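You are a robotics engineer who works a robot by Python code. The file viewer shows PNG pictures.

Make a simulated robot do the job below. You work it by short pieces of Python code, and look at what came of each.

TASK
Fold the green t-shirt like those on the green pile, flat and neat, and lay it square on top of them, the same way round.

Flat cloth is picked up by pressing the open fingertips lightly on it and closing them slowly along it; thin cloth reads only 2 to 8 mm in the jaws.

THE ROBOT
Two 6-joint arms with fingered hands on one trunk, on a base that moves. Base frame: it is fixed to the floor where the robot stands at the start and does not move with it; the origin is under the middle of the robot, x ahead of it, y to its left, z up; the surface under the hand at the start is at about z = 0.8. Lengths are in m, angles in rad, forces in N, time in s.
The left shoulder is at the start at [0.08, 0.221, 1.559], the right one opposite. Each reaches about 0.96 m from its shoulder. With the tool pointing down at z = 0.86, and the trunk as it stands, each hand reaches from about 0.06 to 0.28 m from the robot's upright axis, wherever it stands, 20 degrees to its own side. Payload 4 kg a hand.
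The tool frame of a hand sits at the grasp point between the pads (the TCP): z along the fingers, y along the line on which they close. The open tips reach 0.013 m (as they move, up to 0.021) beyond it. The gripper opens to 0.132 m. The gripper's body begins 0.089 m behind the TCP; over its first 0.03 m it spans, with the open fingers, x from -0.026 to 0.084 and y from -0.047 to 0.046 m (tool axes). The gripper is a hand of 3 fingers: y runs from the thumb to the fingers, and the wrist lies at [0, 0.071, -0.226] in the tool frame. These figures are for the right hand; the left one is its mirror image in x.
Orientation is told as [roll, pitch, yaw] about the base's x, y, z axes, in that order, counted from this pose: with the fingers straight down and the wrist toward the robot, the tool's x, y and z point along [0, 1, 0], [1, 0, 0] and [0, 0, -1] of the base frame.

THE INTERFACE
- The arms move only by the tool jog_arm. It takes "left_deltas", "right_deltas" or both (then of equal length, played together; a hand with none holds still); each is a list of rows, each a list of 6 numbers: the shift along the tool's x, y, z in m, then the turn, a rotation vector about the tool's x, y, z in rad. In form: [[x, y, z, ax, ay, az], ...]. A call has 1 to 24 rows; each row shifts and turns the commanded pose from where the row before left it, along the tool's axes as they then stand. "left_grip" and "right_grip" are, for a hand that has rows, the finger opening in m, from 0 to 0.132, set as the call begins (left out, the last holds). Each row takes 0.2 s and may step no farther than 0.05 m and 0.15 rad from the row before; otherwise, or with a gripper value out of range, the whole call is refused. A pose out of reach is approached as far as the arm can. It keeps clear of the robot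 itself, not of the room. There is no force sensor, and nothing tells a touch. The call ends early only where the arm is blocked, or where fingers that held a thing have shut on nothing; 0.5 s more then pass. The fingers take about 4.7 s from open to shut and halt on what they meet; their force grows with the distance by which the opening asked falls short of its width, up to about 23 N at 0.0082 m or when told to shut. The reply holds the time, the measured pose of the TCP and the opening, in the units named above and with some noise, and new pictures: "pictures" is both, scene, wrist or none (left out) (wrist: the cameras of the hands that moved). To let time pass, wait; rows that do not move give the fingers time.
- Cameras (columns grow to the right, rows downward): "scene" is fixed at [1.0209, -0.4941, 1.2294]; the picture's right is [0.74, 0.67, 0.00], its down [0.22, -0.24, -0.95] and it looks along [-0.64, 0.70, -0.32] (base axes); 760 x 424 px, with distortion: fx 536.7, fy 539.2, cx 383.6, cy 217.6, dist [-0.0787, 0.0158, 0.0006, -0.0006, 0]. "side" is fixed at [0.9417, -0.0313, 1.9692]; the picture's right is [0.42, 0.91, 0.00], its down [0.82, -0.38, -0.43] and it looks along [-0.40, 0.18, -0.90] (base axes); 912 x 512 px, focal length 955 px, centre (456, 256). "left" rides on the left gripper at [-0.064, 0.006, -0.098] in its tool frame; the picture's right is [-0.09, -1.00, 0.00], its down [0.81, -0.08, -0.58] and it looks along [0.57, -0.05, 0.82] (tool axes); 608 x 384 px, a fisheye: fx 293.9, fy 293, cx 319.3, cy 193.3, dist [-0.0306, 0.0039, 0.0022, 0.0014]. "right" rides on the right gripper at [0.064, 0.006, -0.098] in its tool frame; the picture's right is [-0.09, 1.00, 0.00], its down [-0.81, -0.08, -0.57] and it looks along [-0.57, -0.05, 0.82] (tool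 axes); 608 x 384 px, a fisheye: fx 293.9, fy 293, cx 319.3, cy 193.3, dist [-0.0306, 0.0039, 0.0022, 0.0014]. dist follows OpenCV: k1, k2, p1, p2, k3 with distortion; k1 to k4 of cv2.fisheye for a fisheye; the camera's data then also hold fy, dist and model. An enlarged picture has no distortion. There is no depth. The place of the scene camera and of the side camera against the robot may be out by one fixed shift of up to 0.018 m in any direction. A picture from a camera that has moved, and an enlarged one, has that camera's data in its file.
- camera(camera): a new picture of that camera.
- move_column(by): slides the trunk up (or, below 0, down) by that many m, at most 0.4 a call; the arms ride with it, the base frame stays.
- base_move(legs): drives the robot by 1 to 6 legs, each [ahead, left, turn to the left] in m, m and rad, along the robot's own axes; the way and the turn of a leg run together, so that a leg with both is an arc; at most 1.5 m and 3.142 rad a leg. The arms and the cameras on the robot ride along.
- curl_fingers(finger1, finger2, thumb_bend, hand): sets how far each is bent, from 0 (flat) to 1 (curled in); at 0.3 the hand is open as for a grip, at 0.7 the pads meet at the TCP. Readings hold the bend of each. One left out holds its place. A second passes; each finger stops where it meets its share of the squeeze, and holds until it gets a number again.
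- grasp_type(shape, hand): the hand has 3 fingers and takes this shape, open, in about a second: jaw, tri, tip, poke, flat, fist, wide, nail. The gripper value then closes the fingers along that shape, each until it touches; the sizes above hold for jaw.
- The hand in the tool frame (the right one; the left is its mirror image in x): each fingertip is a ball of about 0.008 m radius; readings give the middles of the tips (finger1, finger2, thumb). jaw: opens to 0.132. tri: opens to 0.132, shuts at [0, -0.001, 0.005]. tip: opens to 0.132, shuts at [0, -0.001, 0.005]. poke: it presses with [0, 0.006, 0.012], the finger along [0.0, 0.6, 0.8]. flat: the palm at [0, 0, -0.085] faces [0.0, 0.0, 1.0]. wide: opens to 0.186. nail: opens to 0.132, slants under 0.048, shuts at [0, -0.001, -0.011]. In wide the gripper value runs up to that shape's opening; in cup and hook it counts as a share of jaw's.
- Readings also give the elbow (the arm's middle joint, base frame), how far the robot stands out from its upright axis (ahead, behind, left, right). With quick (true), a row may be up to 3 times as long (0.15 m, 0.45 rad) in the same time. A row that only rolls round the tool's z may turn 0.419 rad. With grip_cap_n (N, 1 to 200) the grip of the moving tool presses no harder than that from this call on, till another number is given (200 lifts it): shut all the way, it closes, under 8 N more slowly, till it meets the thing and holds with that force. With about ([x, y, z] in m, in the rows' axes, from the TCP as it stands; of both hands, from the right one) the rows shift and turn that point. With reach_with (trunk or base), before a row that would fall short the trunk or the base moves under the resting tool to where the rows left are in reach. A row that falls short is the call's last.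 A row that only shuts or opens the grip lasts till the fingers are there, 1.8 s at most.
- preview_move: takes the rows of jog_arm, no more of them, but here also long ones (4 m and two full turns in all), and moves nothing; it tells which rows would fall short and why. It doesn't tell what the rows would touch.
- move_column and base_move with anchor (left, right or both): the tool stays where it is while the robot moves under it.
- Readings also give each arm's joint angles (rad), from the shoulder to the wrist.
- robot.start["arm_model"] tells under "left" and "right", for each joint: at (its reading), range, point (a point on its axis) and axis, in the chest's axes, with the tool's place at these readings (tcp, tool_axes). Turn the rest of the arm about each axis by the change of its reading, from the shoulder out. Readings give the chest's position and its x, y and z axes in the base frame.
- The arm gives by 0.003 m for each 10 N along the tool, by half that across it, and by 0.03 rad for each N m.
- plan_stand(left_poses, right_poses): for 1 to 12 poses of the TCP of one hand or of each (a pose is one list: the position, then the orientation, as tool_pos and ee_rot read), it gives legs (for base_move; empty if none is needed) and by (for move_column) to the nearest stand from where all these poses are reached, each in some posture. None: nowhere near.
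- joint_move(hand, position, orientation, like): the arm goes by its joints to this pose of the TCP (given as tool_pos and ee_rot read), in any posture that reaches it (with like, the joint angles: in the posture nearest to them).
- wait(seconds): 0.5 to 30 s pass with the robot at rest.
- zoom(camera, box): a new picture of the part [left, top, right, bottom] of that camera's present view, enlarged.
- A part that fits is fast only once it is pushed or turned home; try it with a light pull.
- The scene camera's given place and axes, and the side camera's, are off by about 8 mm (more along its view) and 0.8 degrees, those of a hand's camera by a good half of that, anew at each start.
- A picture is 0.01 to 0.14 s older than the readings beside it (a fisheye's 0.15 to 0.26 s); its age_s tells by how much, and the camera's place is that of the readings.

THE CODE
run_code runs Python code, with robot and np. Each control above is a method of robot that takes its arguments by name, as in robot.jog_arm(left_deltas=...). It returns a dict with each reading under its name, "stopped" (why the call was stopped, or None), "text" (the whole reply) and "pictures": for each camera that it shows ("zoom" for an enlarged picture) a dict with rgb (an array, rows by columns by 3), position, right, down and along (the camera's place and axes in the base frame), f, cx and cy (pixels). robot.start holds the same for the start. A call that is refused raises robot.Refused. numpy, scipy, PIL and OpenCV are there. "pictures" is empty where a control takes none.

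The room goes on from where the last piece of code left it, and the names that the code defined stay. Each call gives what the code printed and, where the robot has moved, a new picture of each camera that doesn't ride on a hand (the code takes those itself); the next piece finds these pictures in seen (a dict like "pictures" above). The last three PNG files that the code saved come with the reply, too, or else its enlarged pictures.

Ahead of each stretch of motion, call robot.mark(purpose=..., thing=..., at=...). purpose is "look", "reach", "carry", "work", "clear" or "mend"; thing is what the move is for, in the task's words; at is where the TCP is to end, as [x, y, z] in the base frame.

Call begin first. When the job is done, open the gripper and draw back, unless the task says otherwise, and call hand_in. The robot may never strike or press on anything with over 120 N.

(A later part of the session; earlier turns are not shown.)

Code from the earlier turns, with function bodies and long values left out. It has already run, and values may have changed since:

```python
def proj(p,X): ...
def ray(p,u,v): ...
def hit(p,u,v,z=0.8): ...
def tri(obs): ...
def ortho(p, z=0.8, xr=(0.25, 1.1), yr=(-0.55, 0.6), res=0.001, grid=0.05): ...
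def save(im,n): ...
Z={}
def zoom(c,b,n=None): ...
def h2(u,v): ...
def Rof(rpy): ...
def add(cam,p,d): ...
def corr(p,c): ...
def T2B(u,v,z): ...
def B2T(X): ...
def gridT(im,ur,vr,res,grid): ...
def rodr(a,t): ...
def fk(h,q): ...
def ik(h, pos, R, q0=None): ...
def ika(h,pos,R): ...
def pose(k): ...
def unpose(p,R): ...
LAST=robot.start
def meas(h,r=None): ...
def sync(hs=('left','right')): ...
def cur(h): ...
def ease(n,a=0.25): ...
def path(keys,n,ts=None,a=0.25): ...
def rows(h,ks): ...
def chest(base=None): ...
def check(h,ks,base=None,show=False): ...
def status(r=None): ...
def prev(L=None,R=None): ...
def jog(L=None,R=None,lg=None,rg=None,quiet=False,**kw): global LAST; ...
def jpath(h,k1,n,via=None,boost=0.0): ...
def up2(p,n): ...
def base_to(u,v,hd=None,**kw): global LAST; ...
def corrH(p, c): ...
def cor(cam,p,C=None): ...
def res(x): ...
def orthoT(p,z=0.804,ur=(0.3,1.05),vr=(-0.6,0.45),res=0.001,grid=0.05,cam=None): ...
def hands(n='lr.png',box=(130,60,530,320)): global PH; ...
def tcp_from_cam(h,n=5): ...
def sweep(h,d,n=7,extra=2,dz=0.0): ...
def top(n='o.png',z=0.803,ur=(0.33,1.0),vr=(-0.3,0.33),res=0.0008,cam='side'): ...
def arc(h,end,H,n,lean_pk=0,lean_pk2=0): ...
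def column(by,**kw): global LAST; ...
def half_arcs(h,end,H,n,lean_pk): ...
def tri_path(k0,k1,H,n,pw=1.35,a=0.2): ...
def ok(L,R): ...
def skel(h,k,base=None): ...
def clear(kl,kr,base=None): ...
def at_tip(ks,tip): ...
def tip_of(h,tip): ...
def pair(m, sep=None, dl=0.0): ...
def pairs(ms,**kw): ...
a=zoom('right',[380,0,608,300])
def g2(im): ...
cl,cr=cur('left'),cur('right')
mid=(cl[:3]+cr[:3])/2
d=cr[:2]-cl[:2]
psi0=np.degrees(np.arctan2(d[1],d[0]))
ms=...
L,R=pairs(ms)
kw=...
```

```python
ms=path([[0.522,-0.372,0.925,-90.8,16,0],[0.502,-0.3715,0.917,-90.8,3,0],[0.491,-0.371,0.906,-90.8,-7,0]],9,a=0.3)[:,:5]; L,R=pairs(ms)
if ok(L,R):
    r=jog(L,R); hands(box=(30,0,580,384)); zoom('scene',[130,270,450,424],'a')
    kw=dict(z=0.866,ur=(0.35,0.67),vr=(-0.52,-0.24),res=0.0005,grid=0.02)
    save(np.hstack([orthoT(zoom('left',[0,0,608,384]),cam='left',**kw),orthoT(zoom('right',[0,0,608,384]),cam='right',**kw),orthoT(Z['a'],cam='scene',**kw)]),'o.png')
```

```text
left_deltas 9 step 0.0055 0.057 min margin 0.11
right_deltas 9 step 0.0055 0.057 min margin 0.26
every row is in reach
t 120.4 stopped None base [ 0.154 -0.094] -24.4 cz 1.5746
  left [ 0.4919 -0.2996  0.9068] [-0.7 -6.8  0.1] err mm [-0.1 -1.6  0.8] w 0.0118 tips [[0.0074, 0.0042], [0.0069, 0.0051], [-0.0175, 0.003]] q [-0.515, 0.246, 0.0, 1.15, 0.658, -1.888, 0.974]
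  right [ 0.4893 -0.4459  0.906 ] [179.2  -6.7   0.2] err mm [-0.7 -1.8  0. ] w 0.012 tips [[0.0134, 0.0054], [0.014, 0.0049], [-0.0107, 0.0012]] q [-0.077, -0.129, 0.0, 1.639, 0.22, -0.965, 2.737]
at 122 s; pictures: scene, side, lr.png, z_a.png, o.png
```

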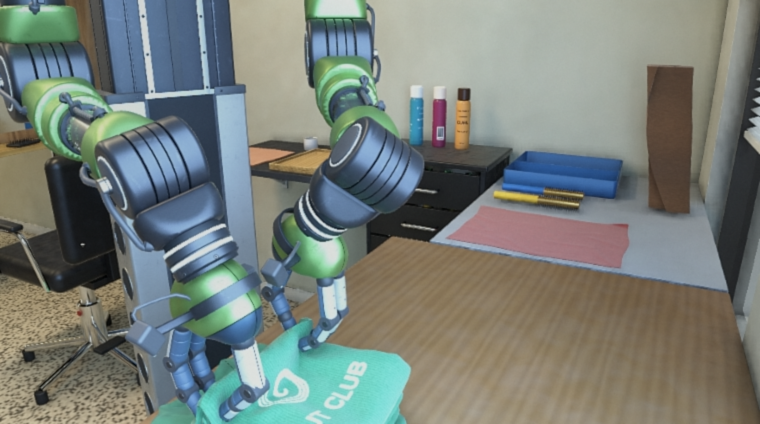

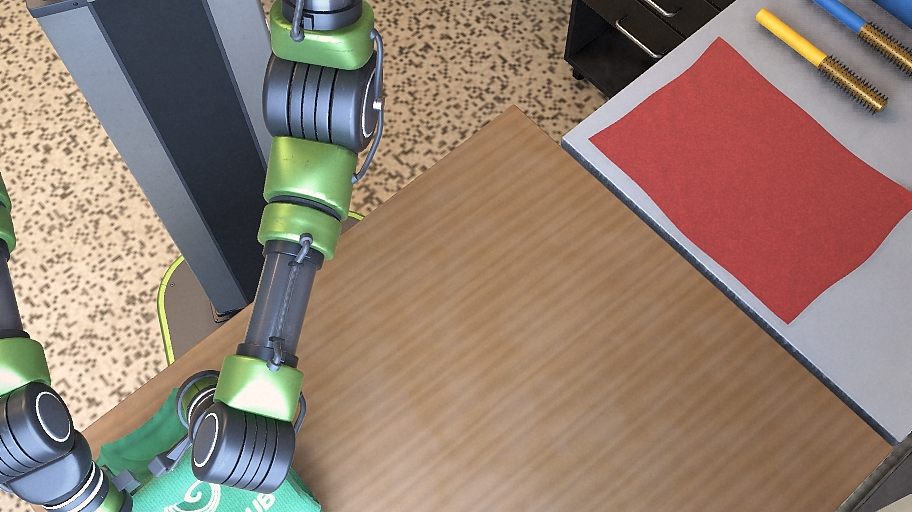

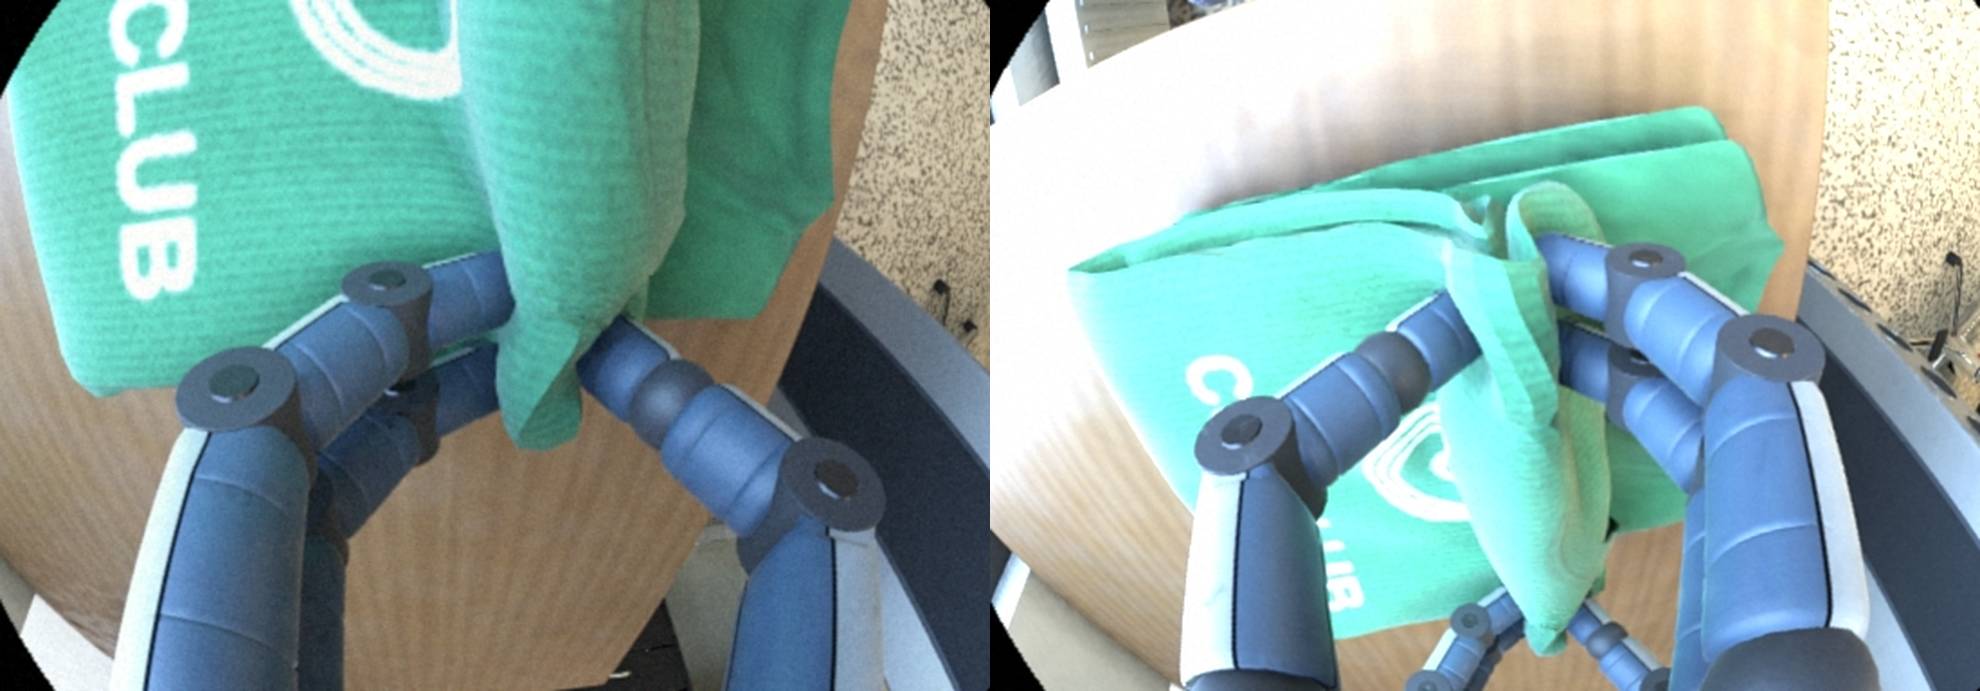

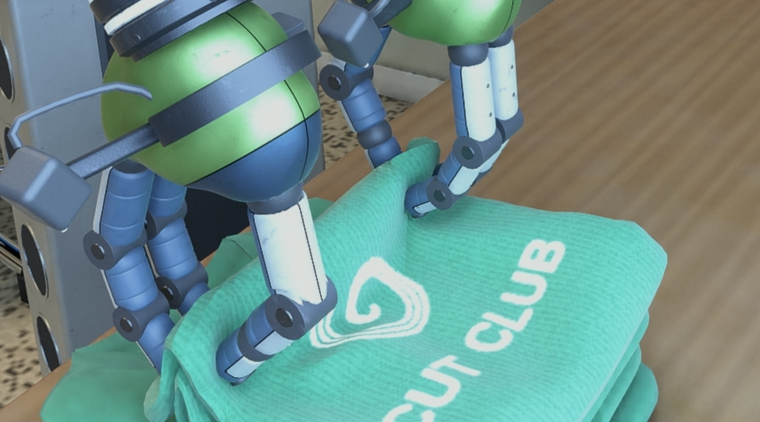

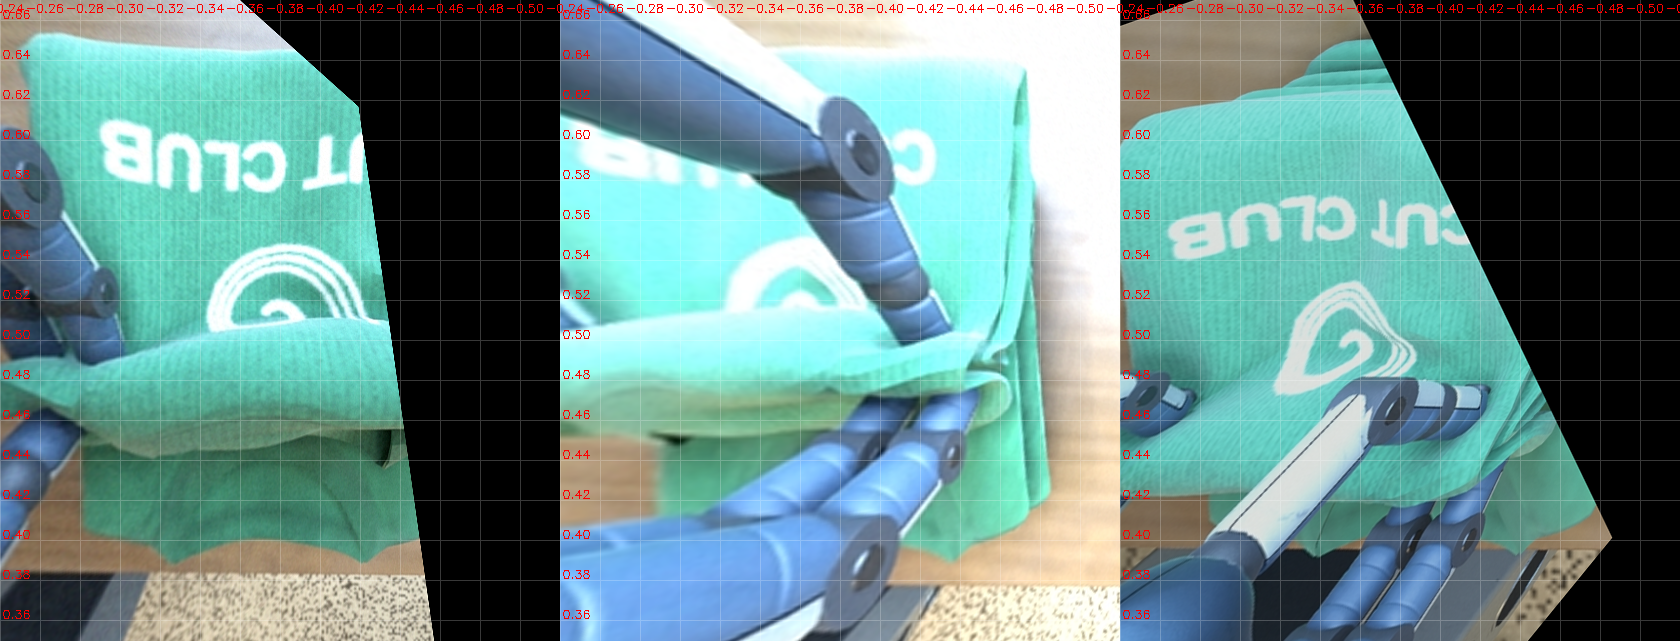

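```python
a=zoom('right',[270,60,420,210]); Z['ra']=a; b=zoom('left',[320,0,480,240]); Z['la']=b; save(np.hstack([g2(a['rgb']),b['rgb']]),'lr.png')
Z['ca']=zoom('scene',[150,360,270,424]); Z['sa']=zoom('side',[70,400,330,512])
save(np.vstack([Z['sa']['rgb'],np.pad(Z['ca']['rgb'],((0,0),(0,152),(0,0)))]),'sc.png')
pl=cor('left',PH['left']); 
f=lambda x,y:(30+(x+.5)/1.8-.5,(y+.5)/1.8-.5)
X,e=tri([(pl,*f(88,388)),(cor('scene',Z['a']),652,240)]); print('fold left corner',B2T(X),e)
X,e=tri([(pl,*f(160,300)),(cor('scene',Z['a']),548,240)]); print('B',B2T(X),e)
```

```text
fold left corner [ 0.6149 -0.2788  0.8945] [array([ 0.5, -2.1]), array([ 1.1, -2.3])]
B [ 0.5732 -0.309   0.8999] [array([ 0.5, -1.3]), array([ 0.8, -1. ])]
at 122 s; pictures: lr.png, sc.png
```

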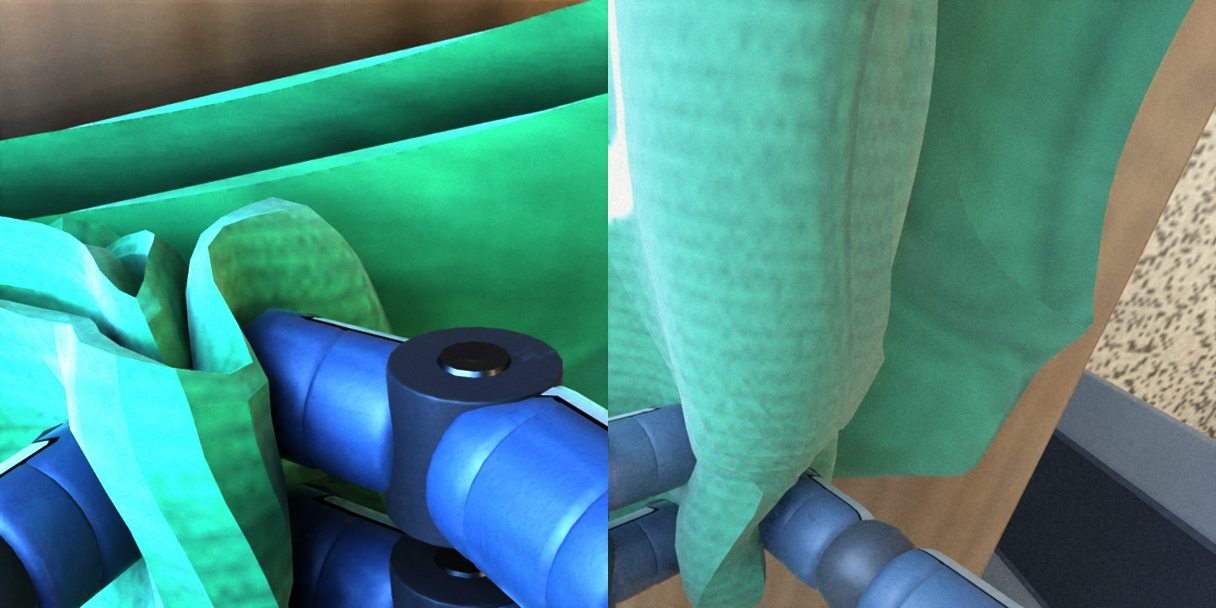

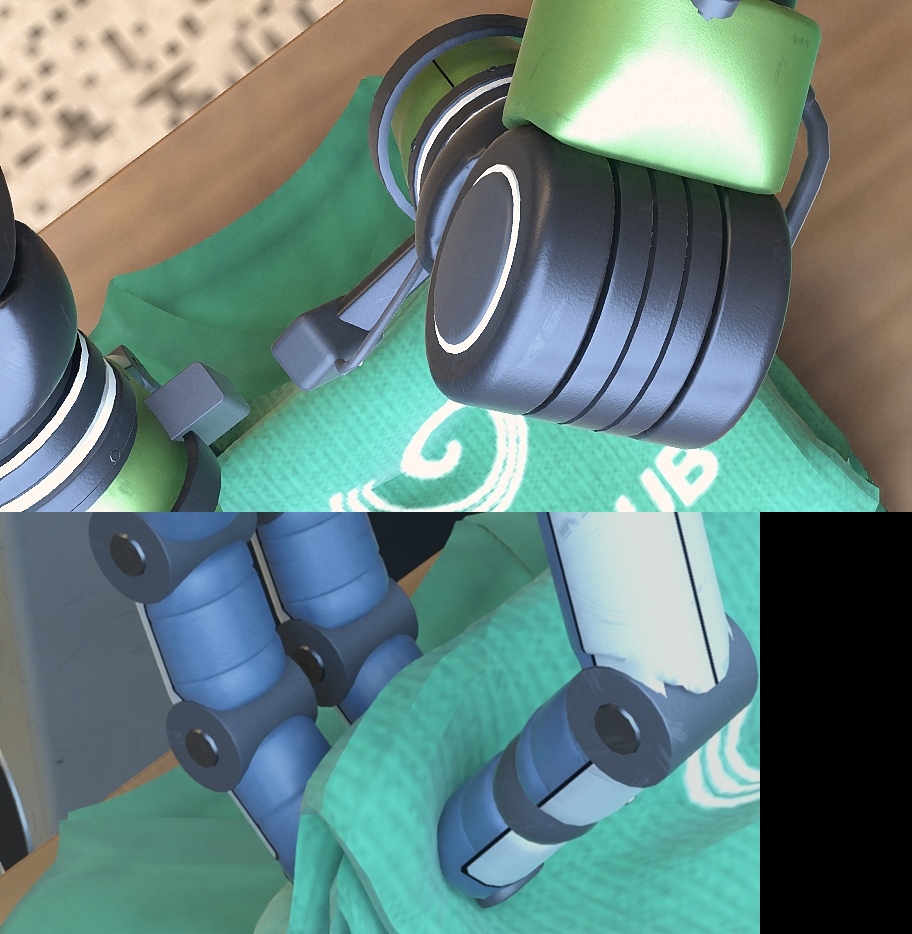

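```python
ms=path([[0.491,-0.371,0.906,-90.8,-7,0],[0.497,-0.371,0.900,-90.8,-8,0],[0.510,-0.371,0.893,-90.8,-8,0]],7,a=0.35)[:,:5]; L,R=pairs(ms)
def look2():
    hands(box=(30,0,580,384))
    a=zoom('right',[250,40,450,240]); Z['ra']=a; b=zoom('left',[290,0,490,240]); Z['la']=b; save(np.hstack([g2(a['rgb']),b['rgb']]),'lr2.png')
    zoom('scene',[130,290,450,424],'a')
if ok(L,R):
    r=jog(L,R); look2()
```

```text
left_deltas 7 step 0.0044 0.009 min margin 0.11
right_deltas 7 step 0.0044 0.009 min margin 0.23
every row is in reach
t 123.6 stopped None base [ 0.154 -0.094] -24.4 cz 1.5746
  left [ 0.5096 -0.299   0.894 ] [-0.7 -7.9  0.2] err mm [-1.4 -1.   1. ] w 0.0119 tips [[0.0074, 0.0042], [0.0069, 0.0051], [-0.0175, 0.003]] q [-0.476, 0.307, 0.0, 1.019, 0.642, -1.868, 0.904]
  right [ 0.5072 -0.4458  0.8933] [179.3  -8.    0.2] err mm [-1.8 -1.8  0.3] w 0.012 tips [[0.0134, 0.0054], [0.014, 0.0049], [-0.0107, 0.0012]] q [-0.099, -0.063, 0.0, 1.536, 0.202, -0.948, 2.758]
at 124 s; pictures: scene, side, lr.png, lr2.png, z_a.png
```

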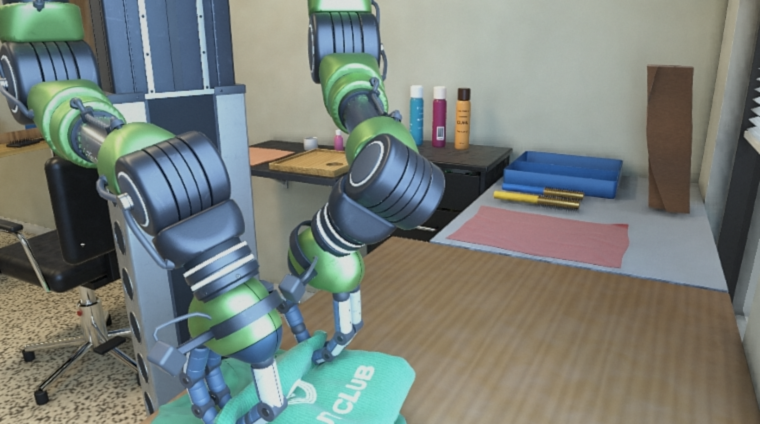

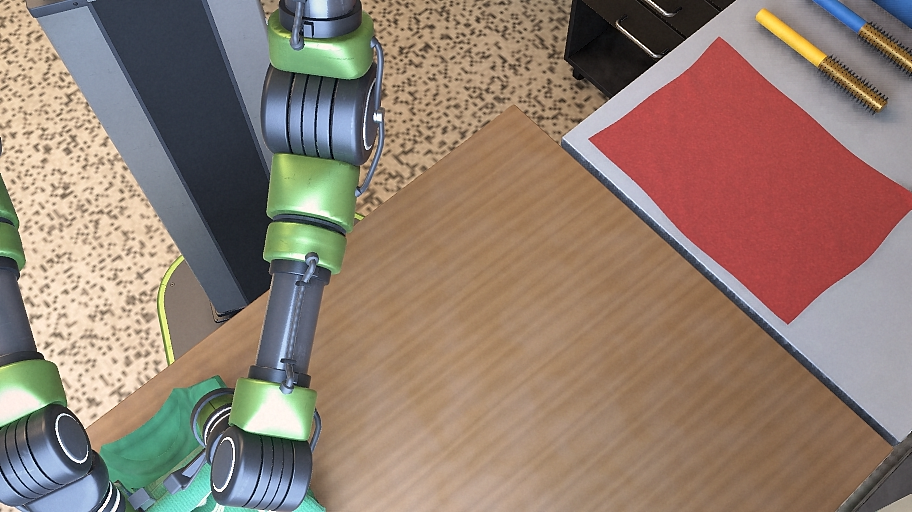

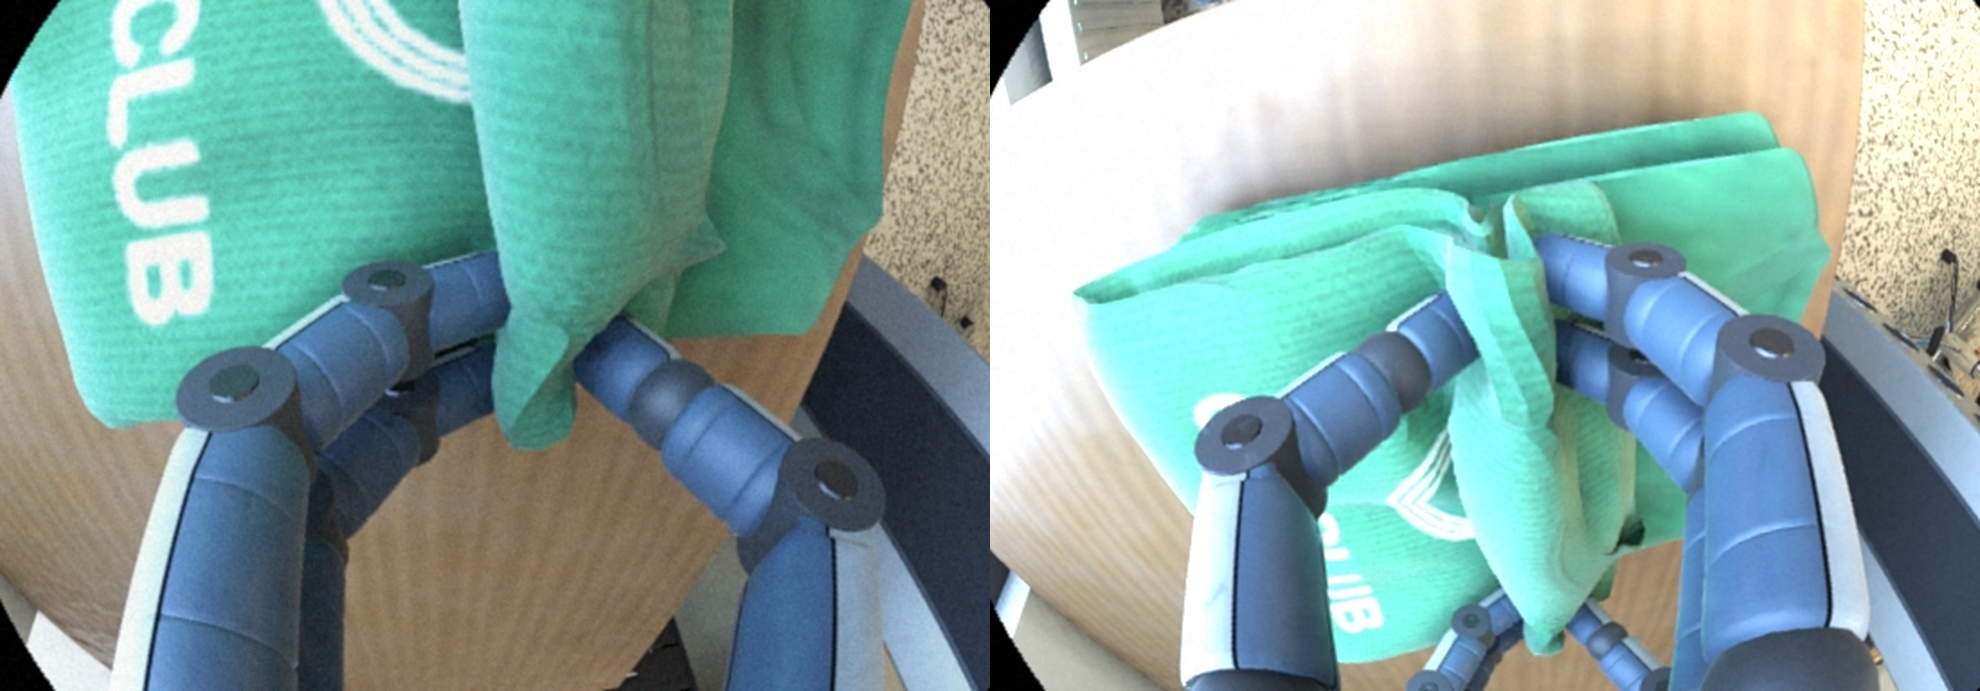

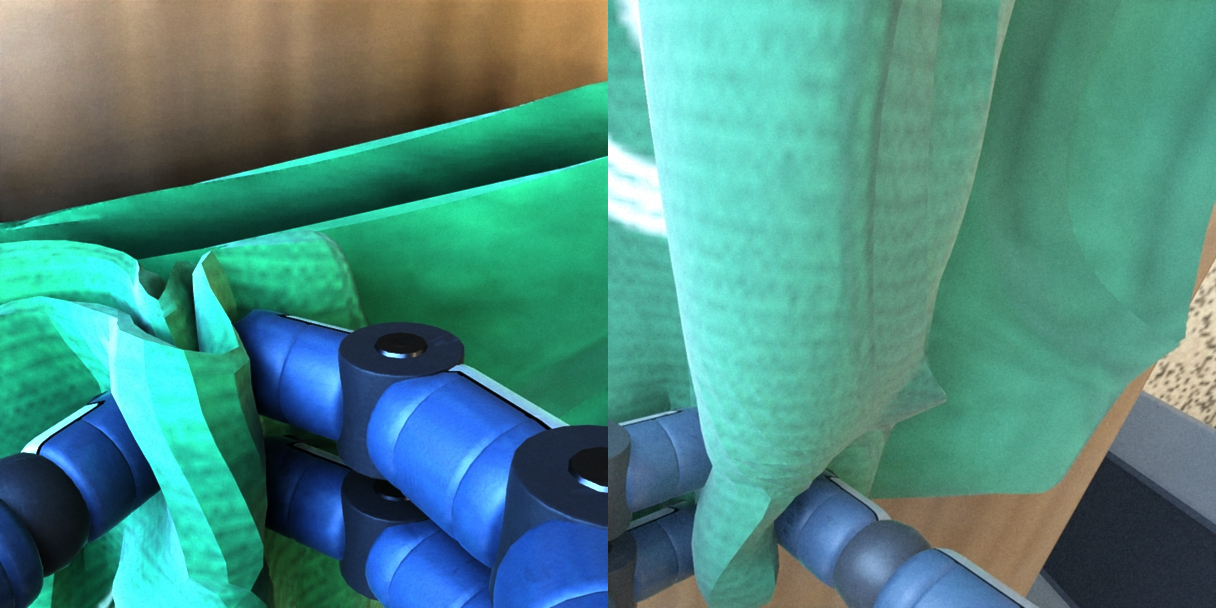

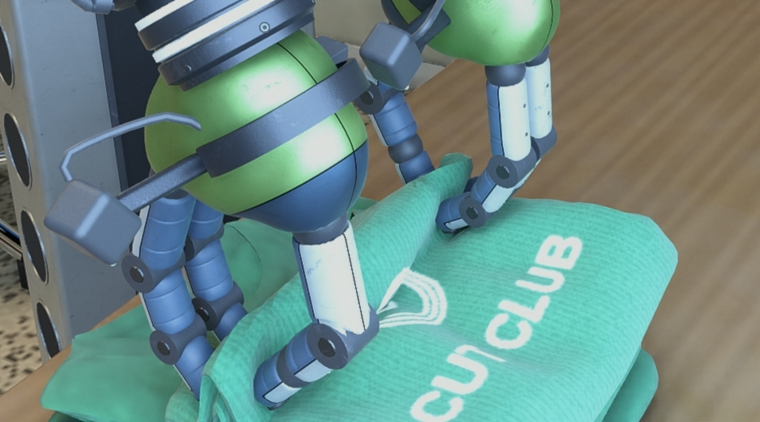

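```python
ms=path([[0.510,-0.371,0.893,-90.8,-8,0],[0.513,-0.371,0.888,-90.8,-5,0],[0.511,-0.371,0.8865,-90.8,-2,0],[0.485,-0.371,0.8865,-90.8,0,0]],11,ts=[0,0.25,0.4,1],a=0.3)[:,:5]; L,R=pairs(ms)
if ok(L,R):
    r=jog(L,R); look2()
```

```text
left_deltas 11 step 0.0059 0.04 min margin 0.14
right_deltas 11 step 0.0059 0.04 min margin 0.24
every row is in reach
t 126.5 stopped None base [ 0.154 -0.094] -24.4 cz 1.5746
  left [ 0.4874 -0.3001  0.889 ] [-0.6 -0.  -0.2] err mm [ 1.4 -2.1  2.5] w 0.012 tips [[0.0074, 0.0042], [0.0069, 0.0051], [-0.0175, 0.003]] q [-0.569, 0.197, 0.0, 1.19, 0.579, -1.78, 0.988]
  right [ 0.4852 -0.4457  0.888 ] [179.4   0.1   0.1] err mm [ 1.2 -1.6  1.5] w 0.0122 tips [[0.0134, 0.0054], [0.0132, 0.0047], [-0.0107, 0.0012]] q [-0.04, -0.19, 0.0, 1.623, 0.337, -0.792, 2.613]
at 127 s; pictures: scene, side, lr.png, lr2.png, z_a.png
```

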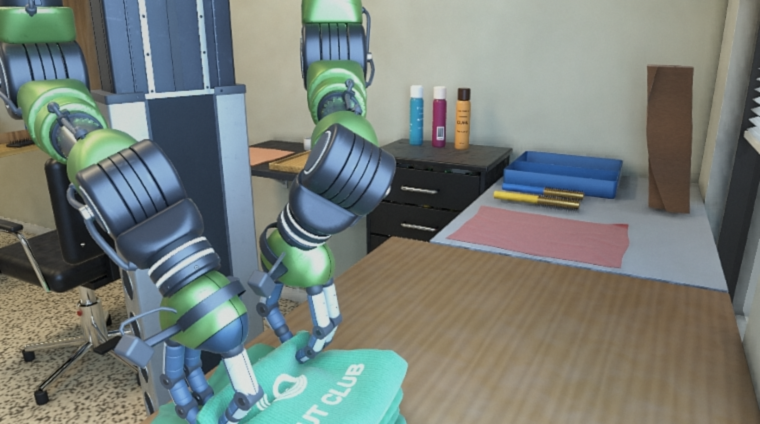

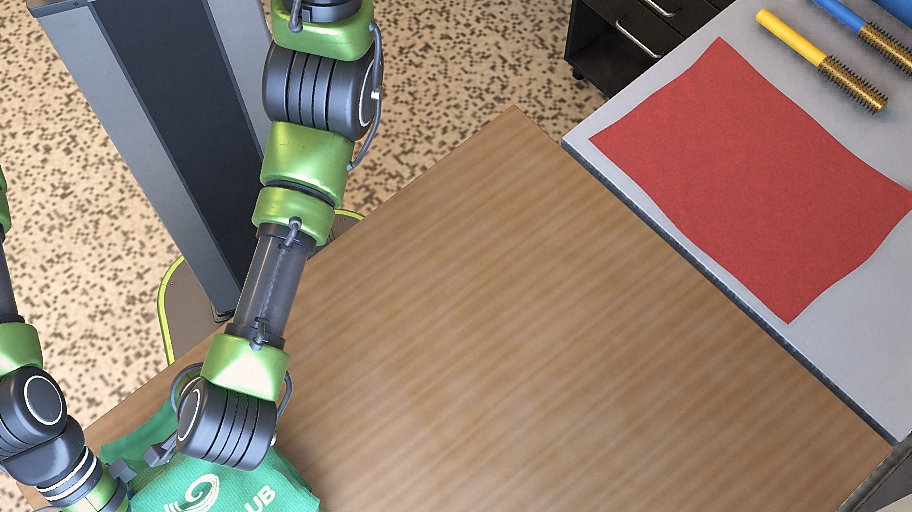

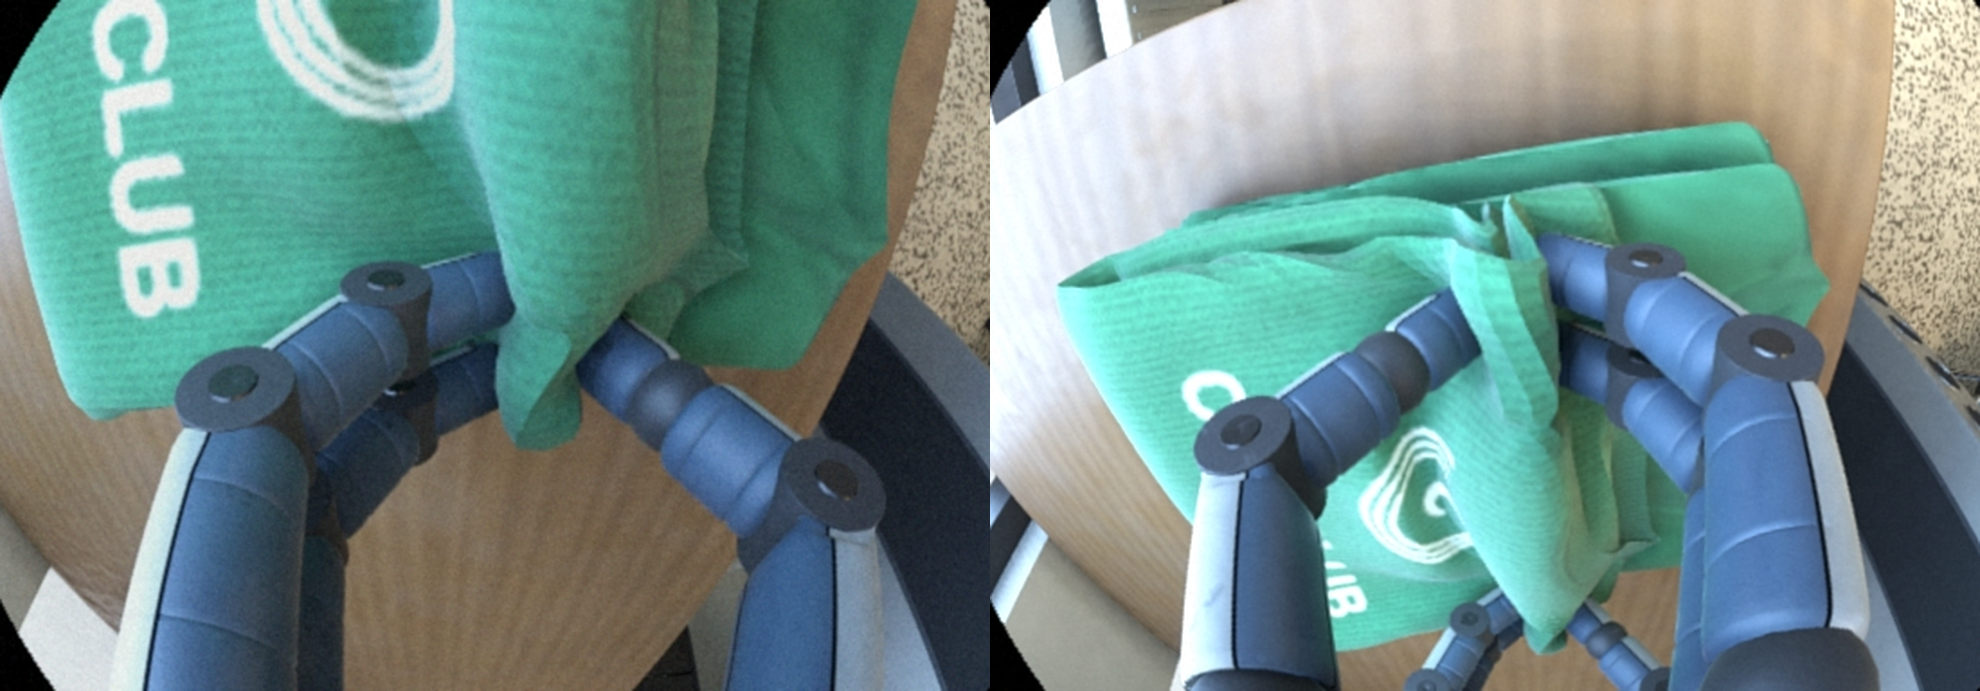

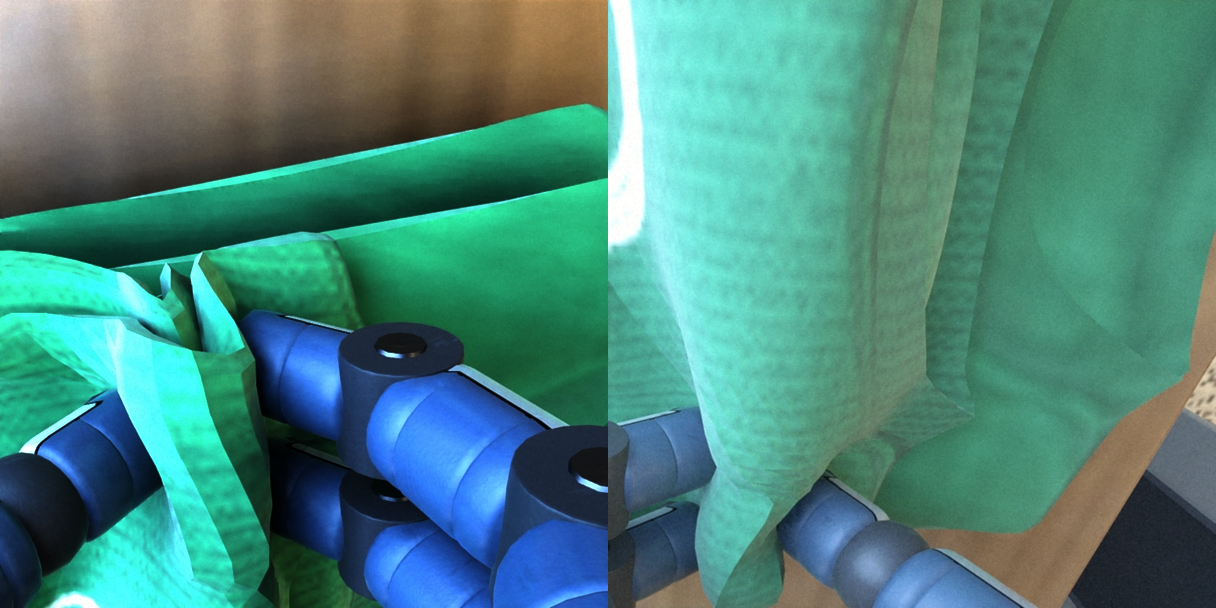

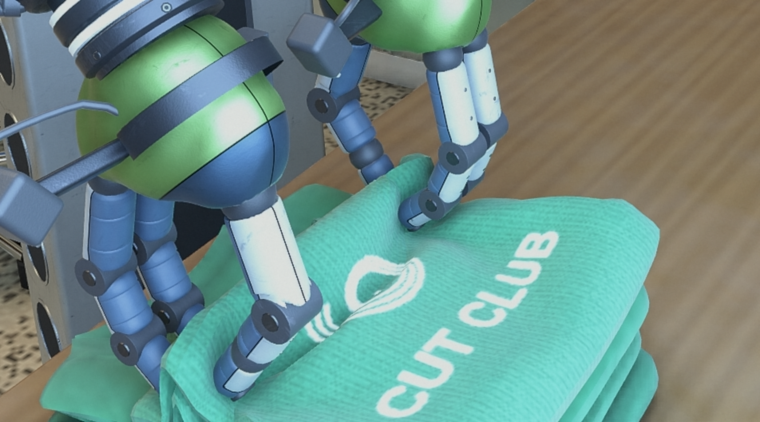

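```python
pl=cor('left',PH['left']); X,e=tri([(pl,*f(88,415)),(cor('scene',Z['a']),645,212)]); print('fold left corner',B2T(X),e)
X,e=tri([(pl,*f(163,318)),(cor('scene',Z['a']),543,231)]); print('B',B2T(X),e)
us=0.485-0.0285*np.minimum(1,(np.arange(11)+1)/9.0)
ms=[[u,-0.371,0.8865,-90.8,0] for u in us]; L,R=pairs(ms)
if ok(L,R):
    robot.mark(purpose='work',thing='spread the collar end of the green t-shirt flat on the green pile',at=pose(R[-1])[0].tolist())
    r=jog(L,R,lg=0.068,rg=0.068); look2()
```

```text
fold left corner [ 0.6086 -0.2738  0.8975] [array([ 0.3, -1.4]), array([ 0.6, -1.6])]
B [ 0.5681 -0.3052  0.8933] [array([ 0.3, -0.9]), array([ 0.5, -0.8])]
left_deltas 11 step 0.0032 0.0 min margin 0.23
right_deltas 11 step 0.0032 0.0 min margin 0.38
every row is in reach
t 129.6 stopped None base [ 0.154 -0.094] -24.4 cz 1.5746
  left [ 0.457  -0.2986  0.8866] [-0.7 -0.1 -0.1] err mm [-0.5 -0.7  0.1] w 0.0427 tips [[0.0299, 0.0055], [0.0301, 0.0043], [-0.0282, 0.0033]] q [-0.627, 0.152, 0.0, 1.244, 0.6, -1.759, 1.04]
  right [ 0.4544 -0.4453  0.8865] [179.4   0.1   0.2] err mm [-1.1 -1.3  0. ] w 0.0418 tips [[0.0272, 0.0051], [0.0262, 0.0052], [-0.0324, 0.0041]] q [0.0, -0.264, 0.0, 1.679, 0.374, -0.792, 2.553]
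at 130 s; pictures: scene, side, lr.png, lr2.png, z_a.png
```

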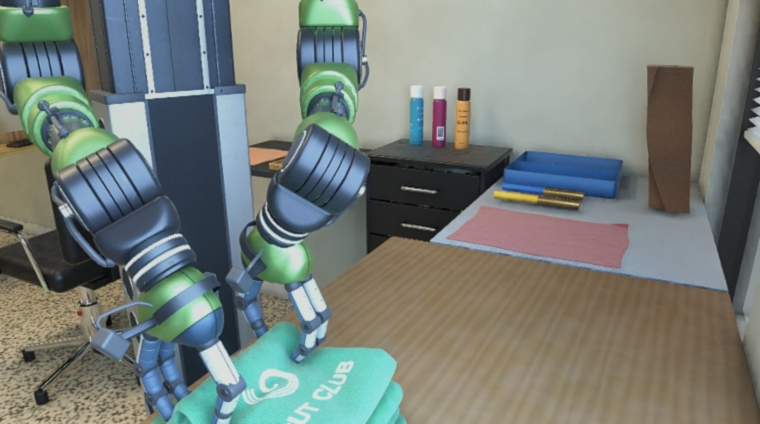

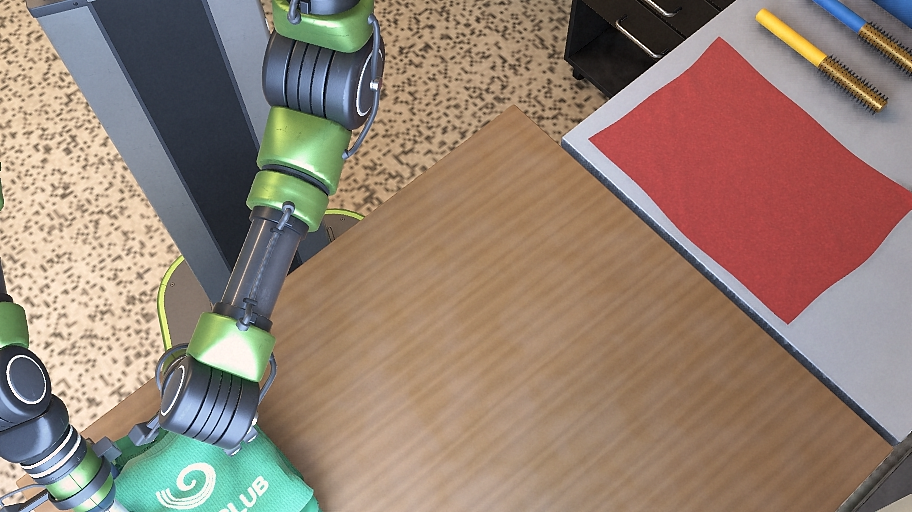

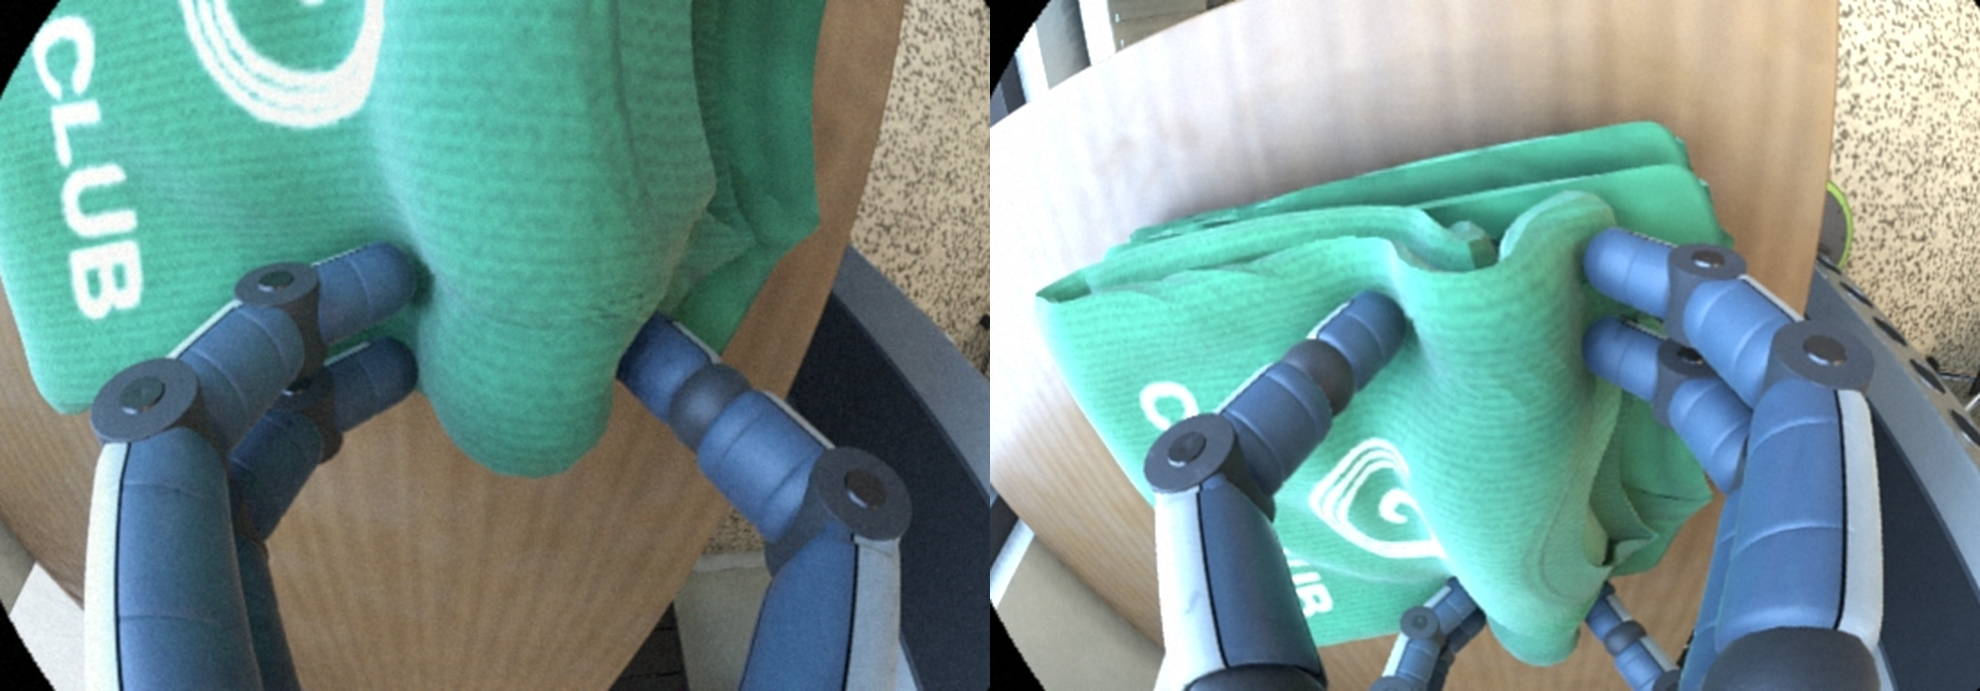

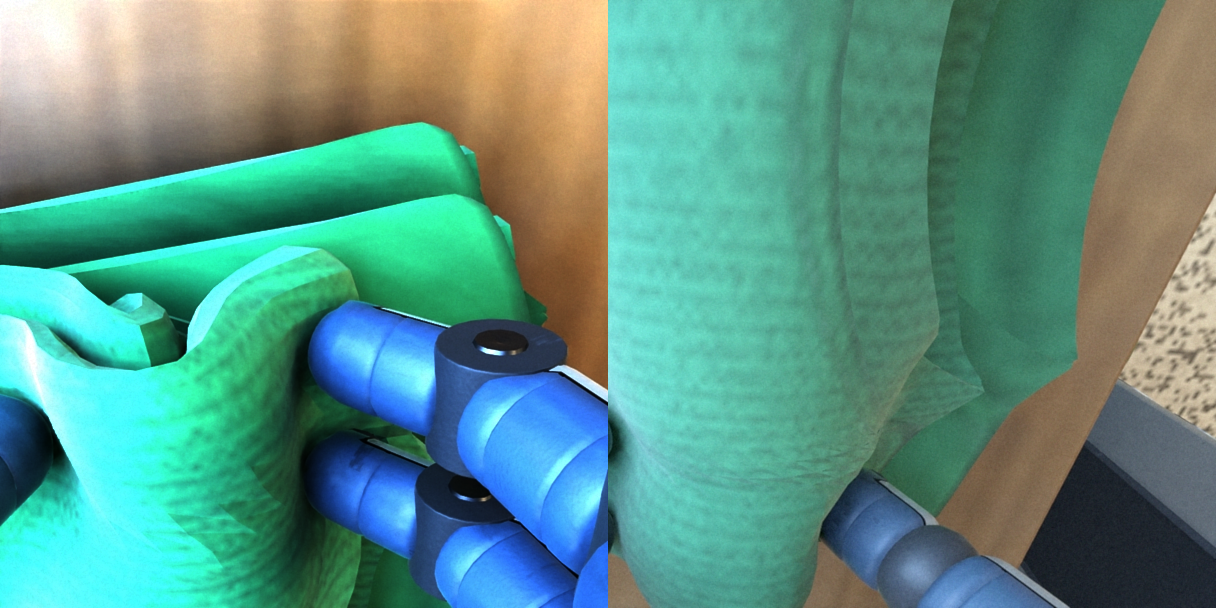

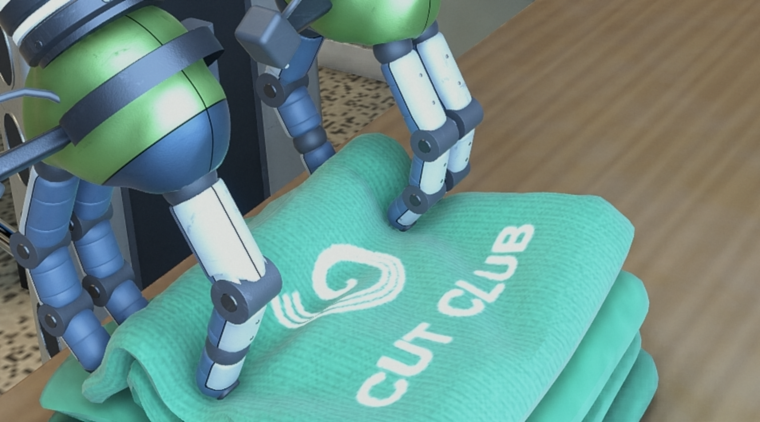

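```python
print(LAST['text'][:1500])
hands(box=(30,0,580,384))
a=zoom('right',[250,90,350,190]); b=zoom('right',[60,60,300,240]); save(np.hstack([g2(a['rgb']),g2(b['rgb'])]),'lr2.png')
zoom('scene',[150,365,260,424],'a')
```

```text
time_s: 129.6
left_tool_pos: [0.5238, -0.1538, 0.8866]
left_ee_rot: [-0.002, 0.002, 0.281]
left_grip_width: 0.0427
left_shape: jaw
left_bend: [0.57, 0.57, 0.58]
left_fingertips: [[-0.0121, 0.0299, 0.0055], [0.0117, 0.0301, 0.0043], [0.0003, -0.0282, 0.0033]]
left_joint angles: [-0.627, 0.152, 0.0, 1.244, 0.6, -1.759, 1.04]
left_elbow: [0.35, 0.093, 1.21]
right_tool_pos: [0.5637, -0.295, 0.8865]
right_ee_rot: [-0.003, 0.002, -2.859]
right_grip_width: 0.0418
right_shape: jaw
right_bend: [0.59, 0.59, 0.56]
right_fingertips: [[0.0117, 0.0272, 0.0051], [-0.0124, 0.0262, 0.0052], [-0.0008, -0.0324, 0.0041]]
right_joint angles: [0.0, -0.264, 0.0, 1.679, 0.374, -0.792, 2.553]
right_elbow: [0.164, -0.272, 1.203]
left joints allow a turn about the tool's z of: [0.698, -1.745]
right joints allow a turn about the tool's z of: [0.175, -2.094]
trunk travel left (down, up): [-0.827, 0.013]
robot x, y, heading: [0.1742, -0.0452, -0.132]
stands out: [0.49, 0.29, 0.32, 0.29]
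chest position: [0.1763, -0.0517, 1.5746]
chest axes: [[0.9917, -0.1288, -0.0016], [0.1288, 0.9917, 0.0004], [0.0015, -0.0006, 1.0]]
at 130 s; pictures: lr.png, lr2.png, z_a.png
```

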